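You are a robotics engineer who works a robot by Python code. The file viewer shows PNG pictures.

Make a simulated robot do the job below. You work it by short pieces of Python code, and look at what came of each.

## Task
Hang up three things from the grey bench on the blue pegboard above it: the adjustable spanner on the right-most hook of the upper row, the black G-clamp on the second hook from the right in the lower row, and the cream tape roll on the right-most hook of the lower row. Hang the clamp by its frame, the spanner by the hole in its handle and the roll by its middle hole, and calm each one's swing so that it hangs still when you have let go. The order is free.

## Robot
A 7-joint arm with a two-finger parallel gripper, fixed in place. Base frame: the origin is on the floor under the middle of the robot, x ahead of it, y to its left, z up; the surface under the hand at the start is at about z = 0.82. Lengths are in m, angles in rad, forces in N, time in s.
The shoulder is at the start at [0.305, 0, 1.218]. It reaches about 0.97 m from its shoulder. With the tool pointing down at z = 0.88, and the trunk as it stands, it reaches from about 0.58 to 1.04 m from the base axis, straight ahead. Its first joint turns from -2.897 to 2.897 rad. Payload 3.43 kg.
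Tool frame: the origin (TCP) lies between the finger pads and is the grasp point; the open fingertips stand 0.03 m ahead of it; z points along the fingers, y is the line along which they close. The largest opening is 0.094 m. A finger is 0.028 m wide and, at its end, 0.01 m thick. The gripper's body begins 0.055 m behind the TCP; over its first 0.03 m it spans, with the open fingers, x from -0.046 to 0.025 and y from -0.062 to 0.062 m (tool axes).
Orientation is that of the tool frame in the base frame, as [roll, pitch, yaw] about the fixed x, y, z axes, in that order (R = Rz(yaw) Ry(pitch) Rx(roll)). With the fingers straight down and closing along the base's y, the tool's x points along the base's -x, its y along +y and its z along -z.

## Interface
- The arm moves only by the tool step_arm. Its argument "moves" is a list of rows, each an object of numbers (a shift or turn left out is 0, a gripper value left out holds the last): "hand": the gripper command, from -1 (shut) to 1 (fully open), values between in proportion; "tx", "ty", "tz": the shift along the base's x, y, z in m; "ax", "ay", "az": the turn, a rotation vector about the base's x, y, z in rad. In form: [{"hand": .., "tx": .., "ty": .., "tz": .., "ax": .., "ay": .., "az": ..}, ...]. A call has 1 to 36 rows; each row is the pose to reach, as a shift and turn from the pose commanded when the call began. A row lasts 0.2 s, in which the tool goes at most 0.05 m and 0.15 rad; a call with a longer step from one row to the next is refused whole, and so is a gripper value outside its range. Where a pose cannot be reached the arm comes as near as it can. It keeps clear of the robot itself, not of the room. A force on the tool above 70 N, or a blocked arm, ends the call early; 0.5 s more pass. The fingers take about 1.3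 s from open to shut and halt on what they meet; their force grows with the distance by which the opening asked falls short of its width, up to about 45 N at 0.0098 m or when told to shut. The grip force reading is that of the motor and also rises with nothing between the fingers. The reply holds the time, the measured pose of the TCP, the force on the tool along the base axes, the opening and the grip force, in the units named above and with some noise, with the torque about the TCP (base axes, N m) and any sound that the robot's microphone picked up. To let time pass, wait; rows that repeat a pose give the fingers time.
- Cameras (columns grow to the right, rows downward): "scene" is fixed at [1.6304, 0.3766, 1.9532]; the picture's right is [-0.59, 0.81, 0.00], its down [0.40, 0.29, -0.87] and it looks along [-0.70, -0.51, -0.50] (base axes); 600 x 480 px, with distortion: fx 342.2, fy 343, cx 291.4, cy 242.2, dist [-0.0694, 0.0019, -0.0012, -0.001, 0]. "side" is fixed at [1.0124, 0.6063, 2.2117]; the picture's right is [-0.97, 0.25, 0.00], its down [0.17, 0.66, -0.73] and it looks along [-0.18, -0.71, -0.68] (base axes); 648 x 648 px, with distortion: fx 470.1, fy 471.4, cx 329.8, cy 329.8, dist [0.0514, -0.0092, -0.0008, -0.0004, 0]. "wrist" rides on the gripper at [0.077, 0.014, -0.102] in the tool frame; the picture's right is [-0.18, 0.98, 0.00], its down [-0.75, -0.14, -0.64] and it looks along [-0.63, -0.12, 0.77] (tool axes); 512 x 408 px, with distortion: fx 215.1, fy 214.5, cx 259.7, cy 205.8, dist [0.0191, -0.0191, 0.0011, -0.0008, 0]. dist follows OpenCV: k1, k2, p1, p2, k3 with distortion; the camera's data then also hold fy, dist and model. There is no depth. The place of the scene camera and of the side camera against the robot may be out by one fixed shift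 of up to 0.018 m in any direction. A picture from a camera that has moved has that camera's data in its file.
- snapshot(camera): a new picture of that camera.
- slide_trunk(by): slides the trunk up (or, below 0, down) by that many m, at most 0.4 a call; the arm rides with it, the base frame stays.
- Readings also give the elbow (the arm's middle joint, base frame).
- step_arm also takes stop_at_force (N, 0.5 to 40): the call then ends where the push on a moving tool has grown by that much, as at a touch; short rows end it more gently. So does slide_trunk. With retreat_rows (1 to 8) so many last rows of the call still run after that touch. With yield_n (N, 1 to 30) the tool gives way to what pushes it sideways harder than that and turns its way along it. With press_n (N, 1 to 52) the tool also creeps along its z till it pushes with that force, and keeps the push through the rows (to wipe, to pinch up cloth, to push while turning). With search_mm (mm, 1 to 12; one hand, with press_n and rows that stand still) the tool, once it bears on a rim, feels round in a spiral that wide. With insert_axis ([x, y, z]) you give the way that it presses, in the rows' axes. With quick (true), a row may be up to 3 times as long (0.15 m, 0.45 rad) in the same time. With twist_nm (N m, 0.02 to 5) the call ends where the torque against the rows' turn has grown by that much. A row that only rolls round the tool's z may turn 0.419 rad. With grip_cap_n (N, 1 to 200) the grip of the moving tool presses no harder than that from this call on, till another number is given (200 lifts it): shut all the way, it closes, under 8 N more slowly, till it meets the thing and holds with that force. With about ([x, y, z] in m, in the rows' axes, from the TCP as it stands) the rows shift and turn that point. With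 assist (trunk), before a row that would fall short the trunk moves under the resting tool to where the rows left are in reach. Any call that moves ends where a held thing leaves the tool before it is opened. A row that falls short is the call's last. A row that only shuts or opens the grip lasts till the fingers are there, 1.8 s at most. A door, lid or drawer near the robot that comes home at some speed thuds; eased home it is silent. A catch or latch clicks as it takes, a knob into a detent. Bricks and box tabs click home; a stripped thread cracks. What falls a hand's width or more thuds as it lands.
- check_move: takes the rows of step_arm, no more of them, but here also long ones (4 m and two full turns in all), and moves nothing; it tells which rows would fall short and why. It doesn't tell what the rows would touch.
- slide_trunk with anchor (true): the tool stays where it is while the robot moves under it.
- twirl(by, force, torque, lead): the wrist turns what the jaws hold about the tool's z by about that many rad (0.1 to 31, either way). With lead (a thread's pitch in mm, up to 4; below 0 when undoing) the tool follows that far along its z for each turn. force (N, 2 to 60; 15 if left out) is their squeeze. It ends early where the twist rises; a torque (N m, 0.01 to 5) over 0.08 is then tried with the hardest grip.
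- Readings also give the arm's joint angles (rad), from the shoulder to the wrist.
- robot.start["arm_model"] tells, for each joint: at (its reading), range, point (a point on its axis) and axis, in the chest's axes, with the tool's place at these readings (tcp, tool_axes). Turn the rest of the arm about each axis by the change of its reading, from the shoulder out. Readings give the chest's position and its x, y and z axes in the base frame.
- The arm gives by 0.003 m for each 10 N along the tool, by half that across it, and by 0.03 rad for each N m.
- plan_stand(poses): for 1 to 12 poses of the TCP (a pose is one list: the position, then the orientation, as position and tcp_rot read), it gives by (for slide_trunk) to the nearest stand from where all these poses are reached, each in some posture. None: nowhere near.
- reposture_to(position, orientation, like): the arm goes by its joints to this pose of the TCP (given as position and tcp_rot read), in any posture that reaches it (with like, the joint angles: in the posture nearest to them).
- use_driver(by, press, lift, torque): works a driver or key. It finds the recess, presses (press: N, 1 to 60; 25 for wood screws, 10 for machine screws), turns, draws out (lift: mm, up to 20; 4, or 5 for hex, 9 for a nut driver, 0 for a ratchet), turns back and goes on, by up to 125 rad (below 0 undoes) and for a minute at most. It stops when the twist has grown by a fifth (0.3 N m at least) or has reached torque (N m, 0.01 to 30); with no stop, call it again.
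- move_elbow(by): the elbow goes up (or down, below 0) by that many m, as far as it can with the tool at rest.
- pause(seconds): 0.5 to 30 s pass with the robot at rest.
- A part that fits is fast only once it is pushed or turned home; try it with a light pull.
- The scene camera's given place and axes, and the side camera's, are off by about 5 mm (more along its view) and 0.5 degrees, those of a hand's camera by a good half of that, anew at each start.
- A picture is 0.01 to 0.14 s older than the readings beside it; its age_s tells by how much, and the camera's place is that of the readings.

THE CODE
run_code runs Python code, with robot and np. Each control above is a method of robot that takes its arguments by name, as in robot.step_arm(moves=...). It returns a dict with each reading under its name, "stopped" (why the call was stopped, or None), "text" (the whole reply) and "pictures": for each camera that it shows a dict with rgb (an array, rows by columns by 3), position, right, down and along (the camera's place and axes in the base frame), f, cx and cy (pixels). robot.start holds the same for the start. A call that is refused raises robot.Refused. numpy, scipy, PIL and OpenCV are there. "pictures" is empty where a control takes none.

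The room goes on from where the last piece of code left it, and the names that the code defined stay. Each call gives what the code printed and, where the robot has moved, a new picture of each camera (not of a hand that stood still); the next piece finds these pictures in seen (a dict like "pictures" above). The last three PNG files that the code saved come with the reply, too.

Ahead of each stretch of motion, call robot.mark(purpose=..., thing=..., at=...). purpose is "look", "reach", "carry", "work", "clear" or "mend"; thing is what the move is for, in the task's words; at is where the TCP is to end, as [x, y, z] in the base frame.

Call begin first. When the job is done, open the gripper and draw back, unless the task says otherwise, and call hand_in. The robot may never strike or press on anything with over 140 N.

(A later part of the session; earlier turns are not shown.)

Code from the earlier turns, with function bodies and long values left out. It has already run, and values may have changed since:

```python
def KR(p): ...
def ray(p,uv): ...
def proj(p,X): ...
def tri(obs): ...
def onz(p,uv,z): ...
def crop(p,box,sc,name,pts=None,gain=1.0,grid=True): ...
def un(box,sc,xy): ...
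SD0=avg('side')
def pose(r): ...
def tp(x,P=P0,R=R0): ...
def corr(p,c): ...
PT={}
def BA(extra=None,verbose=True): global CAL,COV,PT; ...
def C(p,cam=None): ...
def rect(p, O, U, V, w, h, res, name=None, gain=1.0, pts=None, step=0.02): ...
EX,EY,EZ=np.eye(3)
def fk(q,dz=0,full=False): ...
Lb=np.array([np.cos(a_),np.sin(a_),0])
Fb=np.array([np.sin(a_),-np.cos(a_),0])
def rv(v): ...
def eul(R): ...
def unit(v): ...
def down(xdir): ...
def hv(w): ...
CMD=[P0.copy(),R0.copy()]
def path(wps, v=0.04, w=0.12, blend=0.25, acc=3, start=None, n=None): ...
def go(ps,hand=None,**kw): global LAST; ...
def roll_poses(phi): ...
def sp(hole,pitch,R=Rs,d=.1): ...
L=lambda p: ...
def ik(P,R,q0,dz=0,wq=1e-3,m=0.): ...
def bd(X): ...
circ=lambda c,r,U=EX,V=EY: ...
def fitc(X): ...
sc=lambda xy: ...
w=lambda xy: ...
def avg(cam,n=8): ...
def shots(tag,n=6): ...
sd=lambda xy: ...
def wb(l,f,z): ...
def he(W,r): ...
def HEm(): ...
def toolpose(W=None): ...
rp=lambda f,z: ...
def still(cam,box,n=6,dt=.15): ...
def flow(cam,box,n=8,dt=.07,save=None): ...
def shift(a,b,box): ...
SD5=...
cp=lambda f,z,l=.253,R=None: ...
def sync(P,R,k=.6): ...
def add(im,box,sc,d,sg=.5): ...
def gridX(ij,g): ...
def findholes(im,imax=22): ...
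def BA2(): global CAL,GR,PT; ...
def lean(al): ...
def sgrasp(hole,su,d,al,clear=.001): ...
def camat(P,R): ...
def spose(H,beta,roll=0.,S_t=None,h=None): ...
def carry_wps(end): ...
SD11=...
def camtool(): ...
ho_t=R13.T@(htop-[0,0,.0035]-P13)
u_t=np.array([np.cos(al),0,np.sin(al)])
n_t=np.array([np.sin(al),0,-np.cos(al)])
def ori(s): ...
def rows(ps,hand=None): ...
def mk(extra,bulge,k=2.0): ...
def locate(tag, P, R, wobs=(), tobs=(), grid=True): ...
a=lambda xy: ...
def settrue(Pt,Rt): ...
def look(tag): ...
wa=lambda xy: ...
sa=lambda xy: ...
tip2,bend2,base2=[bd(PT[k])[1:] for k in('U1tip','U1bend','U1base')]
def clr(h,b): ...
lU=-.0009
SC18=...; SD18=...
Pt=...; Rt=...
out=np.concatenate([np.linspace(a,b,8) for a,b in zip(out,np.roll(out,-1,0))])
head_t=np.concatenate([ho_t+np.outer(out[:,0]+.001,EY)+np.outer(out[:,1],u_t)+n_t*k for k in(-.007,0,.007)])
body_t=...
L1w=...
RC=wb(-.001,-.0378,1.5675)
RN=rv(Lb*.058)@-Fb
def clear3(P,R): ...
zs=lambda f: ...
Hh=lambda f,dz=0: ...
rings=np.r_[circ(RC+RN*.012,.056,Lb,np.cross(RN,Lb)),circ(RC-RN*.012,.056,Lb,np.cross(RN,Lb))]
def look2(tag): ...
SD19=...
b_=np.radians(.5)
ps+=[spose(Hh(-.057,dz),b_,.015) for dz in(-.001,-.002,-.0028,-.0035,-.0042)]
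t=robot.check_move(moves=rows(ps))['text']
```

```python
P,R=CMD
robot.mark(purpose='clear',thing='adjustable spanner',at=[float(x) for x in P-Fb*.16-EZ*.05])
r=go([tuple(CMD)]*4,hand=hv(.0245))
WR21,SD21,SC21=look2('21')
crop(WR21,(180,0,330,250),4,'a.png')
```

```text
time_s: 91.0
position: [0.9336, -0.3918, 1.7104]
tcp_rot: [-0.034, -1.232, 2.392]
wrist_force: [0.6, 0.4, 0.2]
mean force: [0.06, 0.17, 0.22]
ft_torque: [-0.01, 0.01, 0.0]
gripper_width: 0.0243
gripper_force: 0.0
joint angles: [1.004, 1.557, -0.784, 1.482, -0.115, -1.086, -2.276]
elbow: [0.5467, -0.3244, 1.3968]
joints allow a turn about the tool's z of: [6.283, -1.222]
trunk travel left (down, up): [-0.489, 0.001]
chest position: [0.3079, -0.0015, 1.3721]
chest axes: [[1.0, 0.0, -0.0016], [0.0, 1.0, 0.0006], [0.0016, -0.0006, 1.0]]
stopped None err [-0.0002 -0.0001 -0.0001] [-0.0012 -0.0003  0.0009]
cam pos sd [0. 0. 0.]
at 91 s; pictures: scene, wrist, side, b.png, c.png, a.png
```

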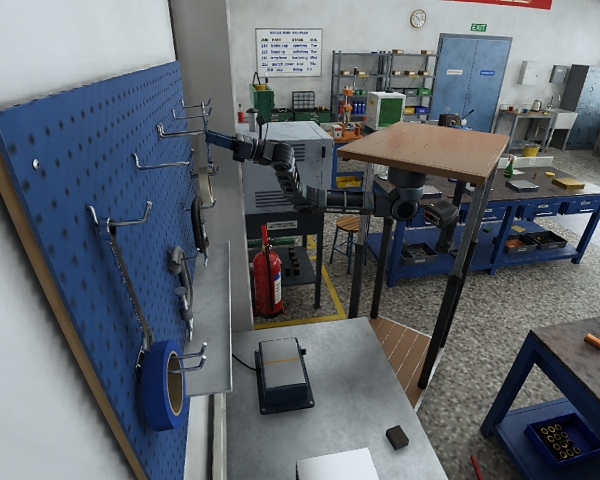

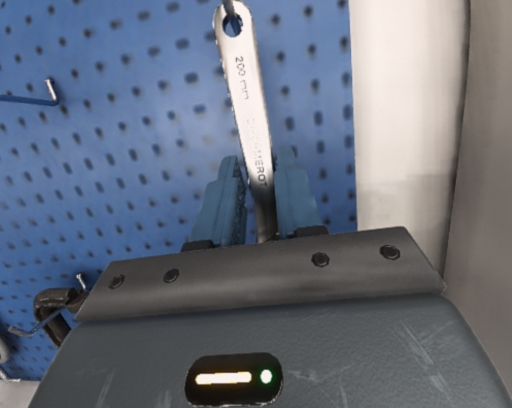

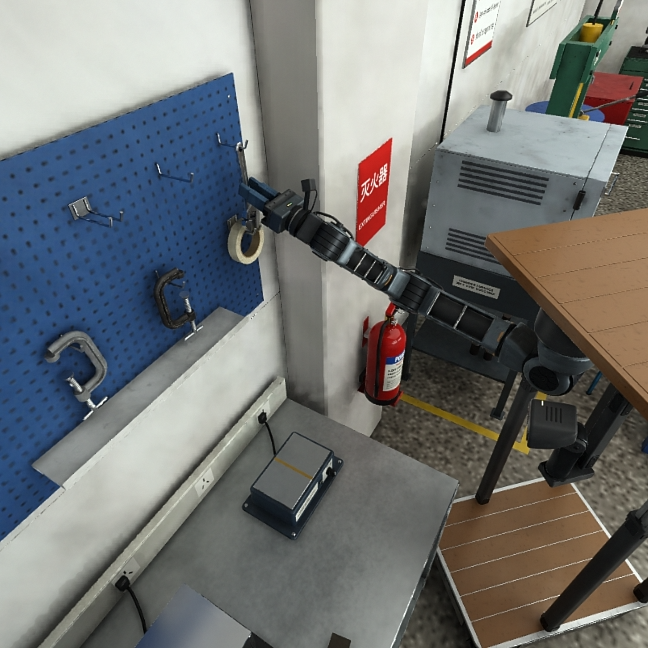

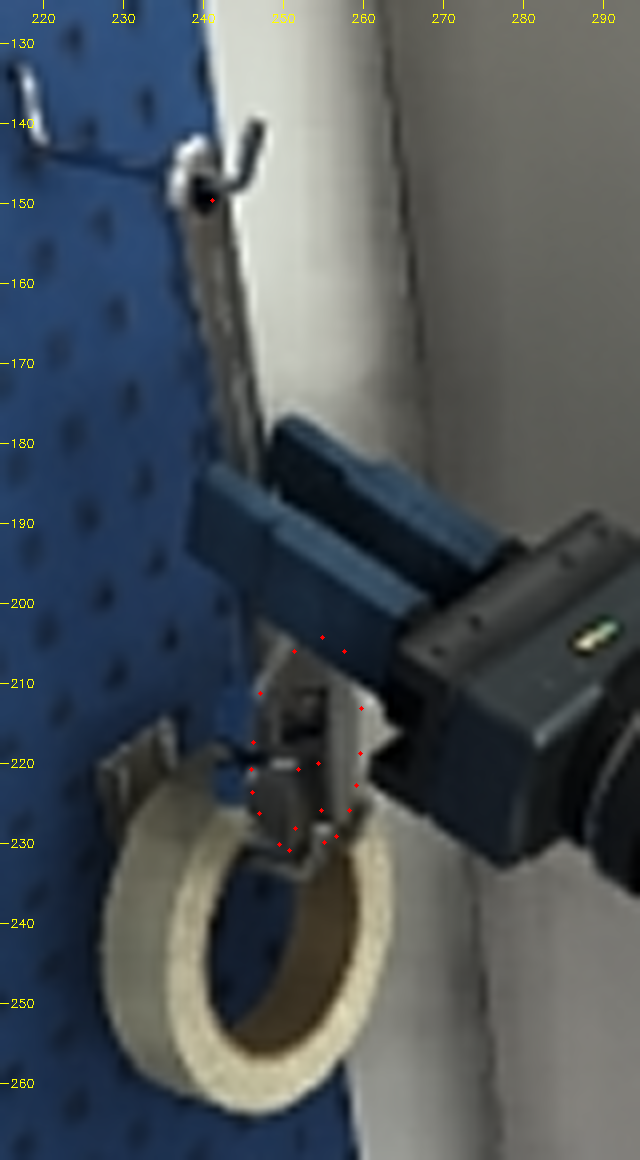

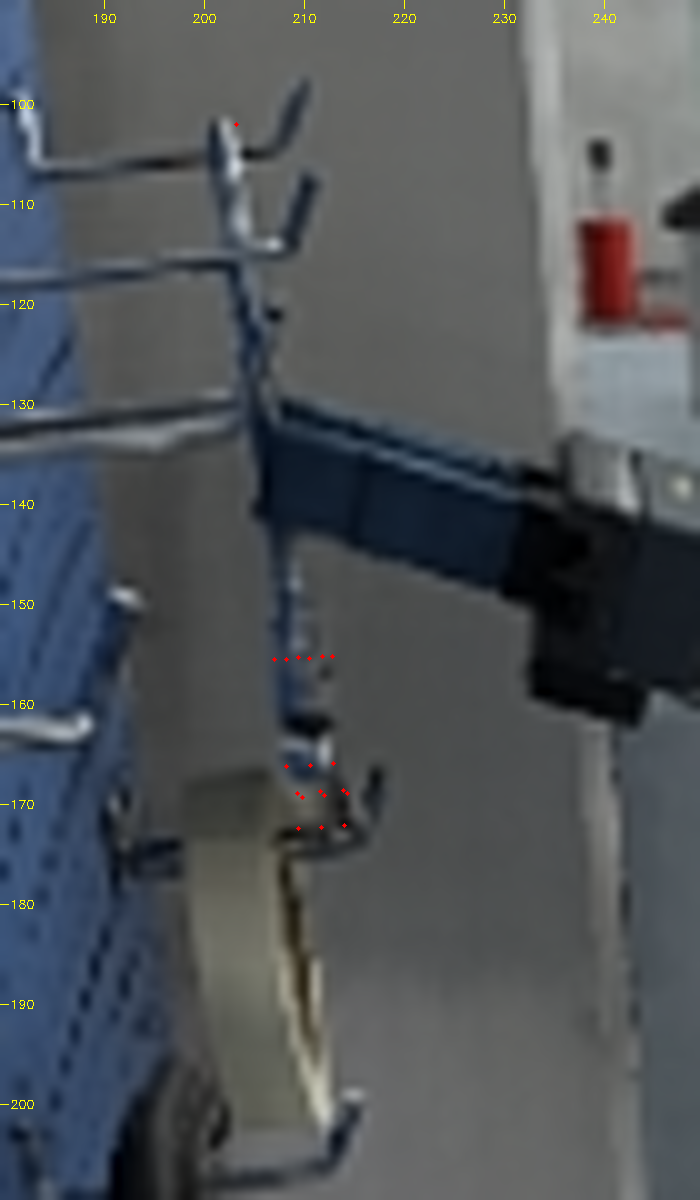

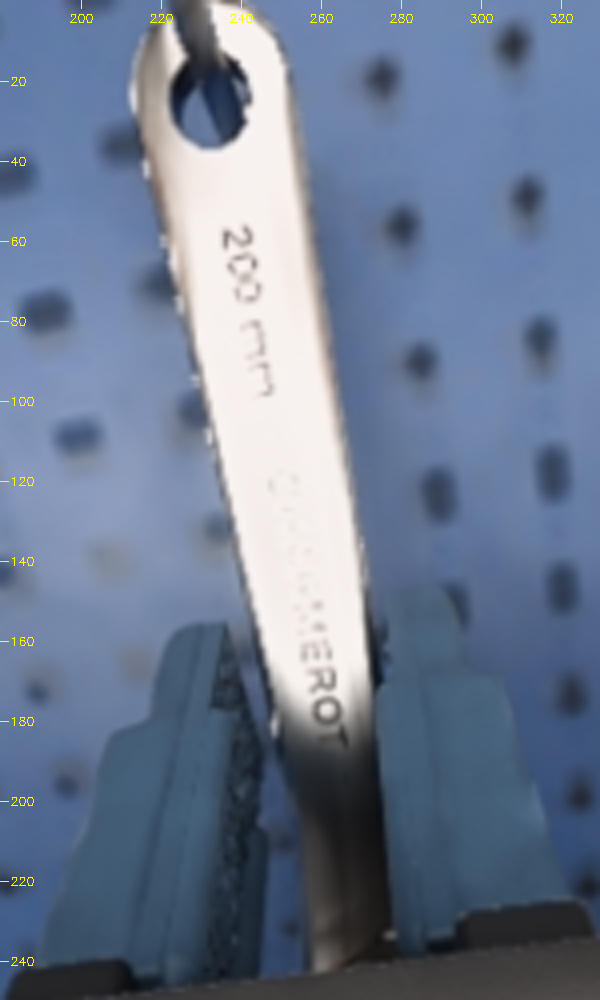

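```python
P,R=CMD
ps=path([(P-Fb*.05,R),(P-Fb*.14-EZ*.04,rv(Lb*.15)@R)],v=.025,w=.06,acc=3)
allp=[(P,R)]*2+ps
t=robot.check_move(moves=rows(allp))['text']; print(t)
if t.startswith('every'):
    r=go(allp,hand=[hv(.028),hv(.036)]+[1.]*len(ps))
    WR22,SD22,SC22=shots('22',6)
    r=robot.pause(seconds=1.0); print(r['time_s'],r['gripper_width'])
    WR23,SD23,SC23=shots('23',6)
    print('spanner',shift(SD22,SD23,(232,160,264,232)),shift(SC22,SC23,(198,120,218,172)),'roll',shift(SD22,SD23,(222,235,268,268)),shift(SD5,SD23,(222,238,268,268)),'clamp',shift(SD11,SD23,(148,262,205,342)))
    crop(WR23,(180,0,330,250),4,'a.png')
    crop(SD23,(140,120,290,350),5,'b.png',gain=1.2)
    crop(SC23,(180,90,250,210),10,'c.png',gain=1.3)
```

```text
every row is in reach
time_s: 93.8
position: [0.8323, -0.293, 1.67]
tcp_rot: [-0.084, -1.381, 2.441]
wrist_force: [0.7, 1.1, 0.1]
ft_torque: [-0.02, 0.02, -0.01]
gripper_width: 0.094
gripper_force: 0.0
joint angles: [1.065, 1.508, -0.754, 1.969, 0.028, -1.595, -2.347]
elbow: [0.5221, -0.3414, 1.3769]
joints allow a turn about the tool's z of: [5.76, -1.047]
trunk travel left (down, up): [-0.489, 0.001]
chest position: [0.3077, -0.0014, 1.3722]
chest axes: [[1.0, 0.0, -0.0015], [0.0001, 1.0, 0.0006], [0.0015, -0.0006, 1.0]]
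stopped None err [-0.002   0.0002 -0.0005] [ 0.002  -0.0042  0.0012]
cam pos sd [0. 0. 0.]
94.8 0.094
cam pos sd [0. 0. 0.]
spanner (array([-0.  , -0.01], dtype=float32), 1.0) (array([-0.,  0.], dtype=float32), 0.9999) roll (array([-0.,  0.], dtype=float32), 1.0) (array([-0.06,  0.02], dtype=float32), 0.9983) clamp (array([-0.03,  0.02], dtype=float32), 0.998)
at 95 s; pictures: scene, wrist, side, a.png, b.png, c.png
```

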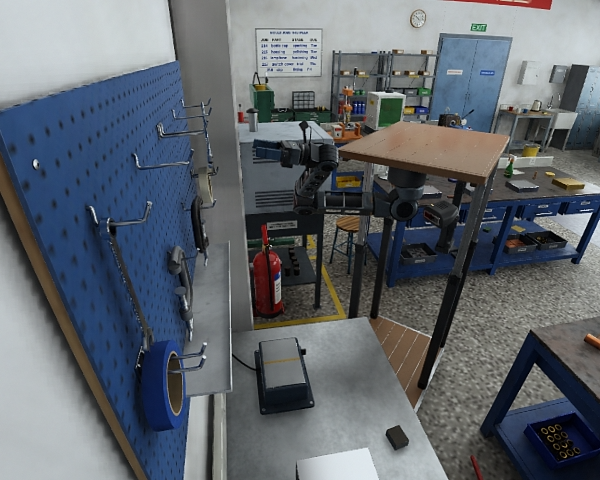

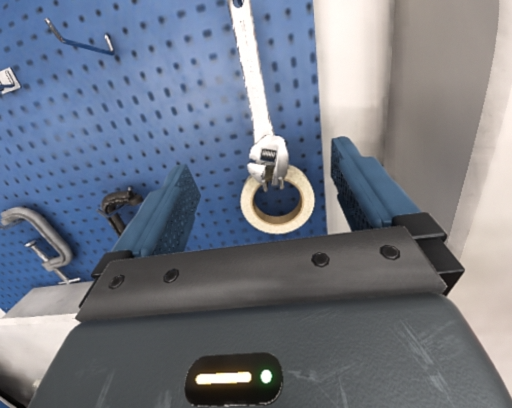

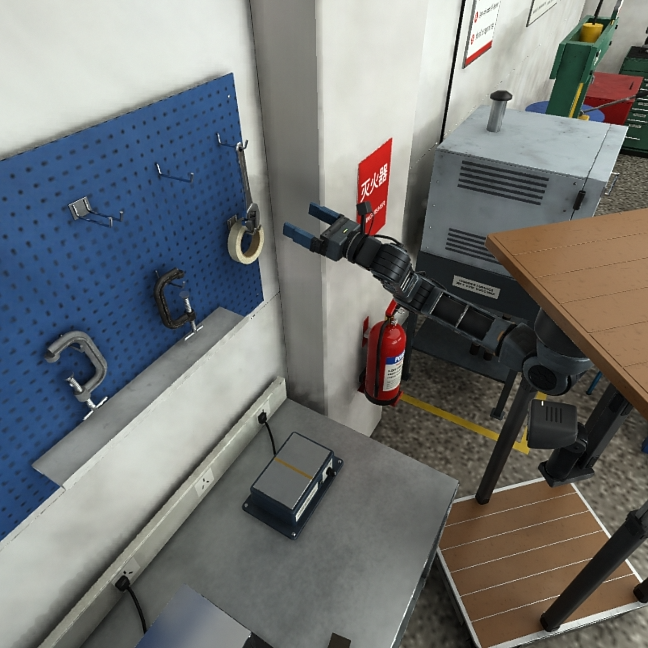

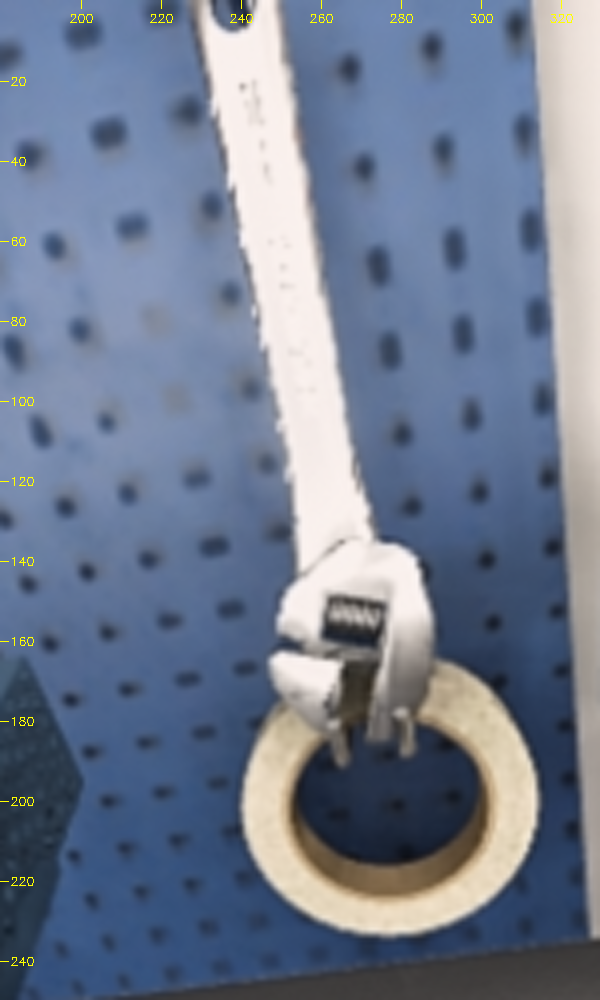

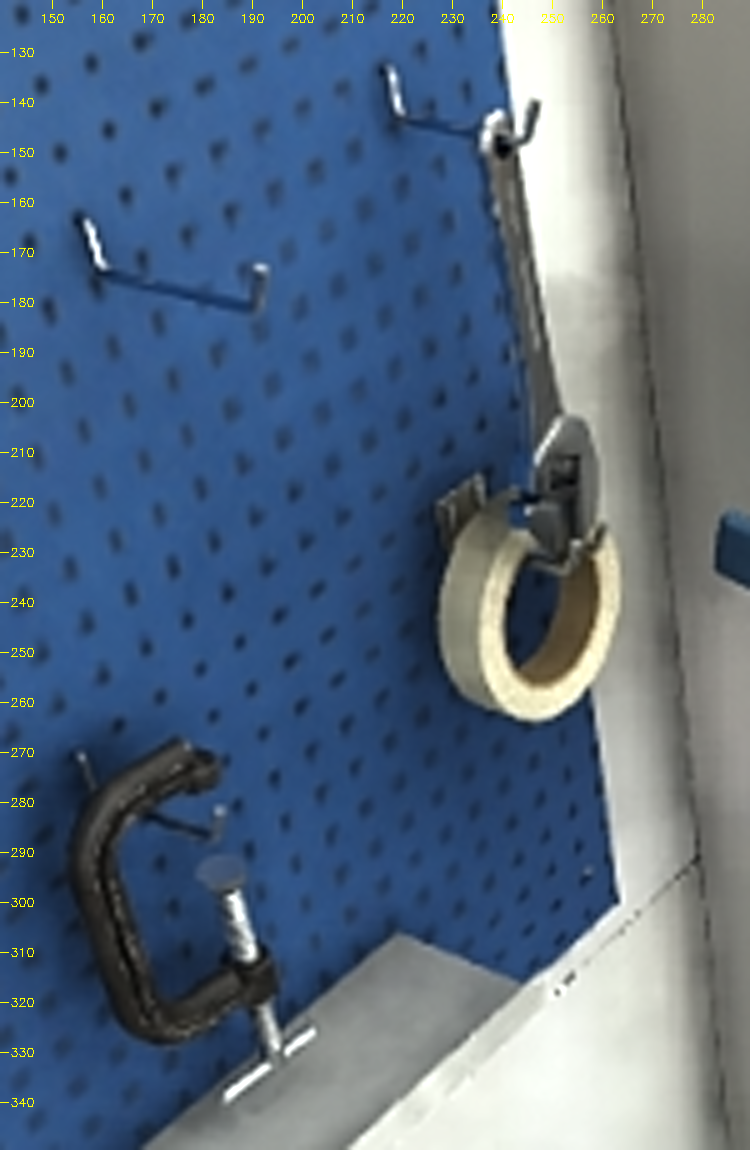

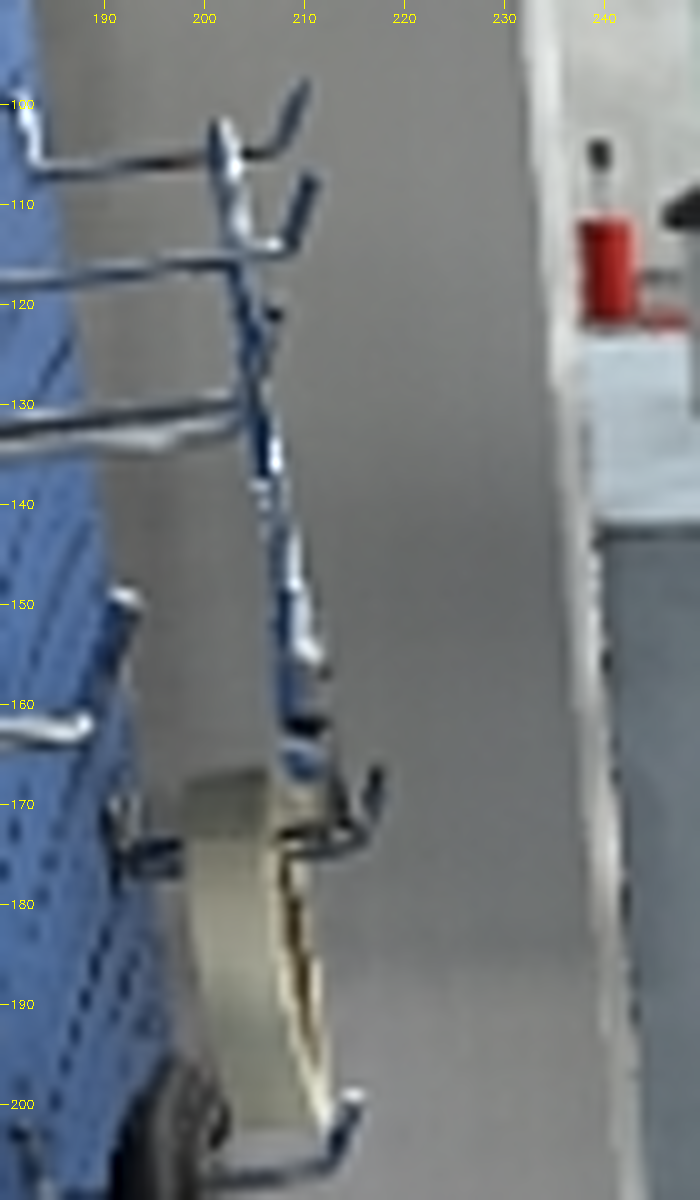

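```python
ref=spose(Hh(-.057,-.00325),b_,.015)
Pa,Ra=locate('19',*spose(Hh(-.057),np.radians(.6),-.17))
Pb,Rb=locate('21',*ref)
print('drop of hole from centred, mm',1e3*((Pa+Ra@ho_t)[2]-(Pb+Rb@ho_t)[2]))
print('side px',shift(SD19,SD23,(233,138,243,146)),'expected',proj(C(SD0),Hh(-.057,.012-.00325))-proj(C(SD0),Hh(-.057,.012)))
crop(WR21,(205,0,265,60),14,'a.png',pts=proj(camat(*ref),[Hh(f)+Lb*s for f in(-.0718,-.066,-.0606,-.055,-.045) for s in(-.00225,.00225)]))
crop(WR23,(240,150,300,205),16,'b.png')
crop(SD23,(235,205,270,245),22,'c.png',gain=1.4)
```

```text
holes 50 hole offset l,f,z mm [-0.1433 -0.6929 -1.1296] rot [0.0003 0.0008 0.0101] res []
holes 47 hole offset l,f,z mm [-0.1007 -0.9991 -1.0986] rot [-0.0008  0.0003  0.0073] res []
drop of hole from centred, mm 3.2189944239895407
side px (array([0.23, 0.24], dtype=float32), 0.5127) expected [0.2212 1.5552]
at 95 s; pictures: a.png, b.png, c.png
```

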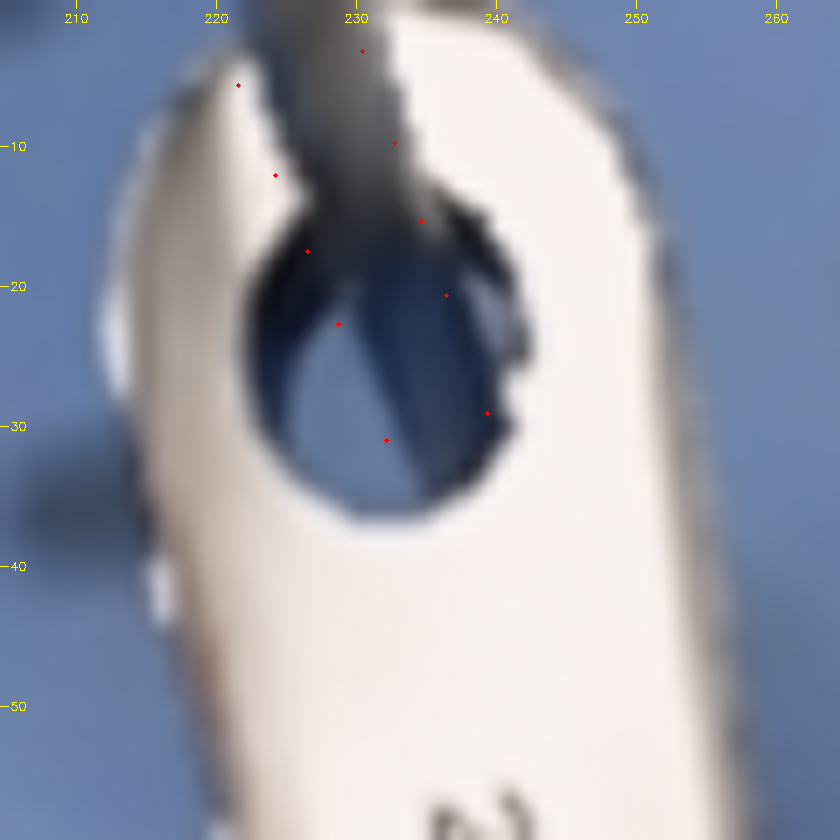

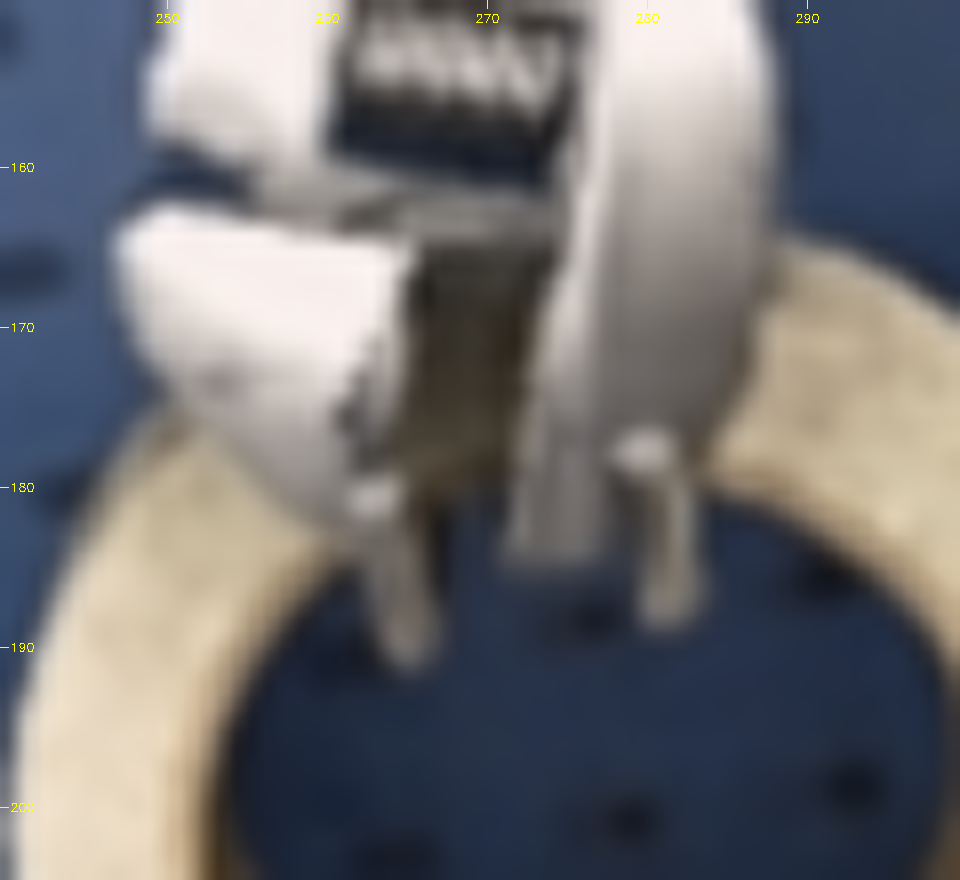

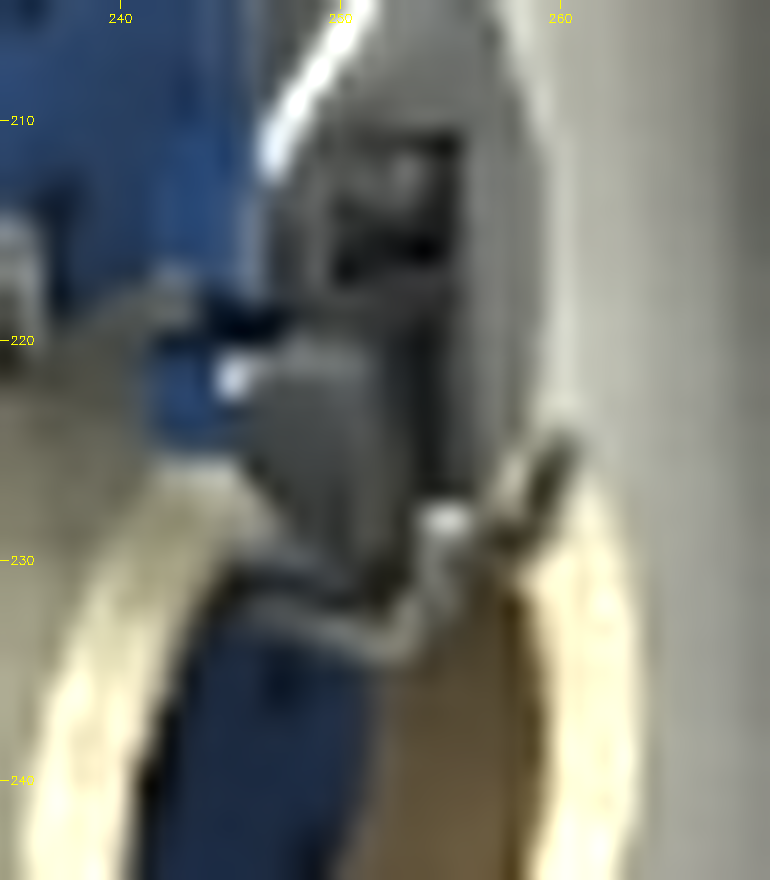

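Request:
hand_in()

```text
Handed in.
```

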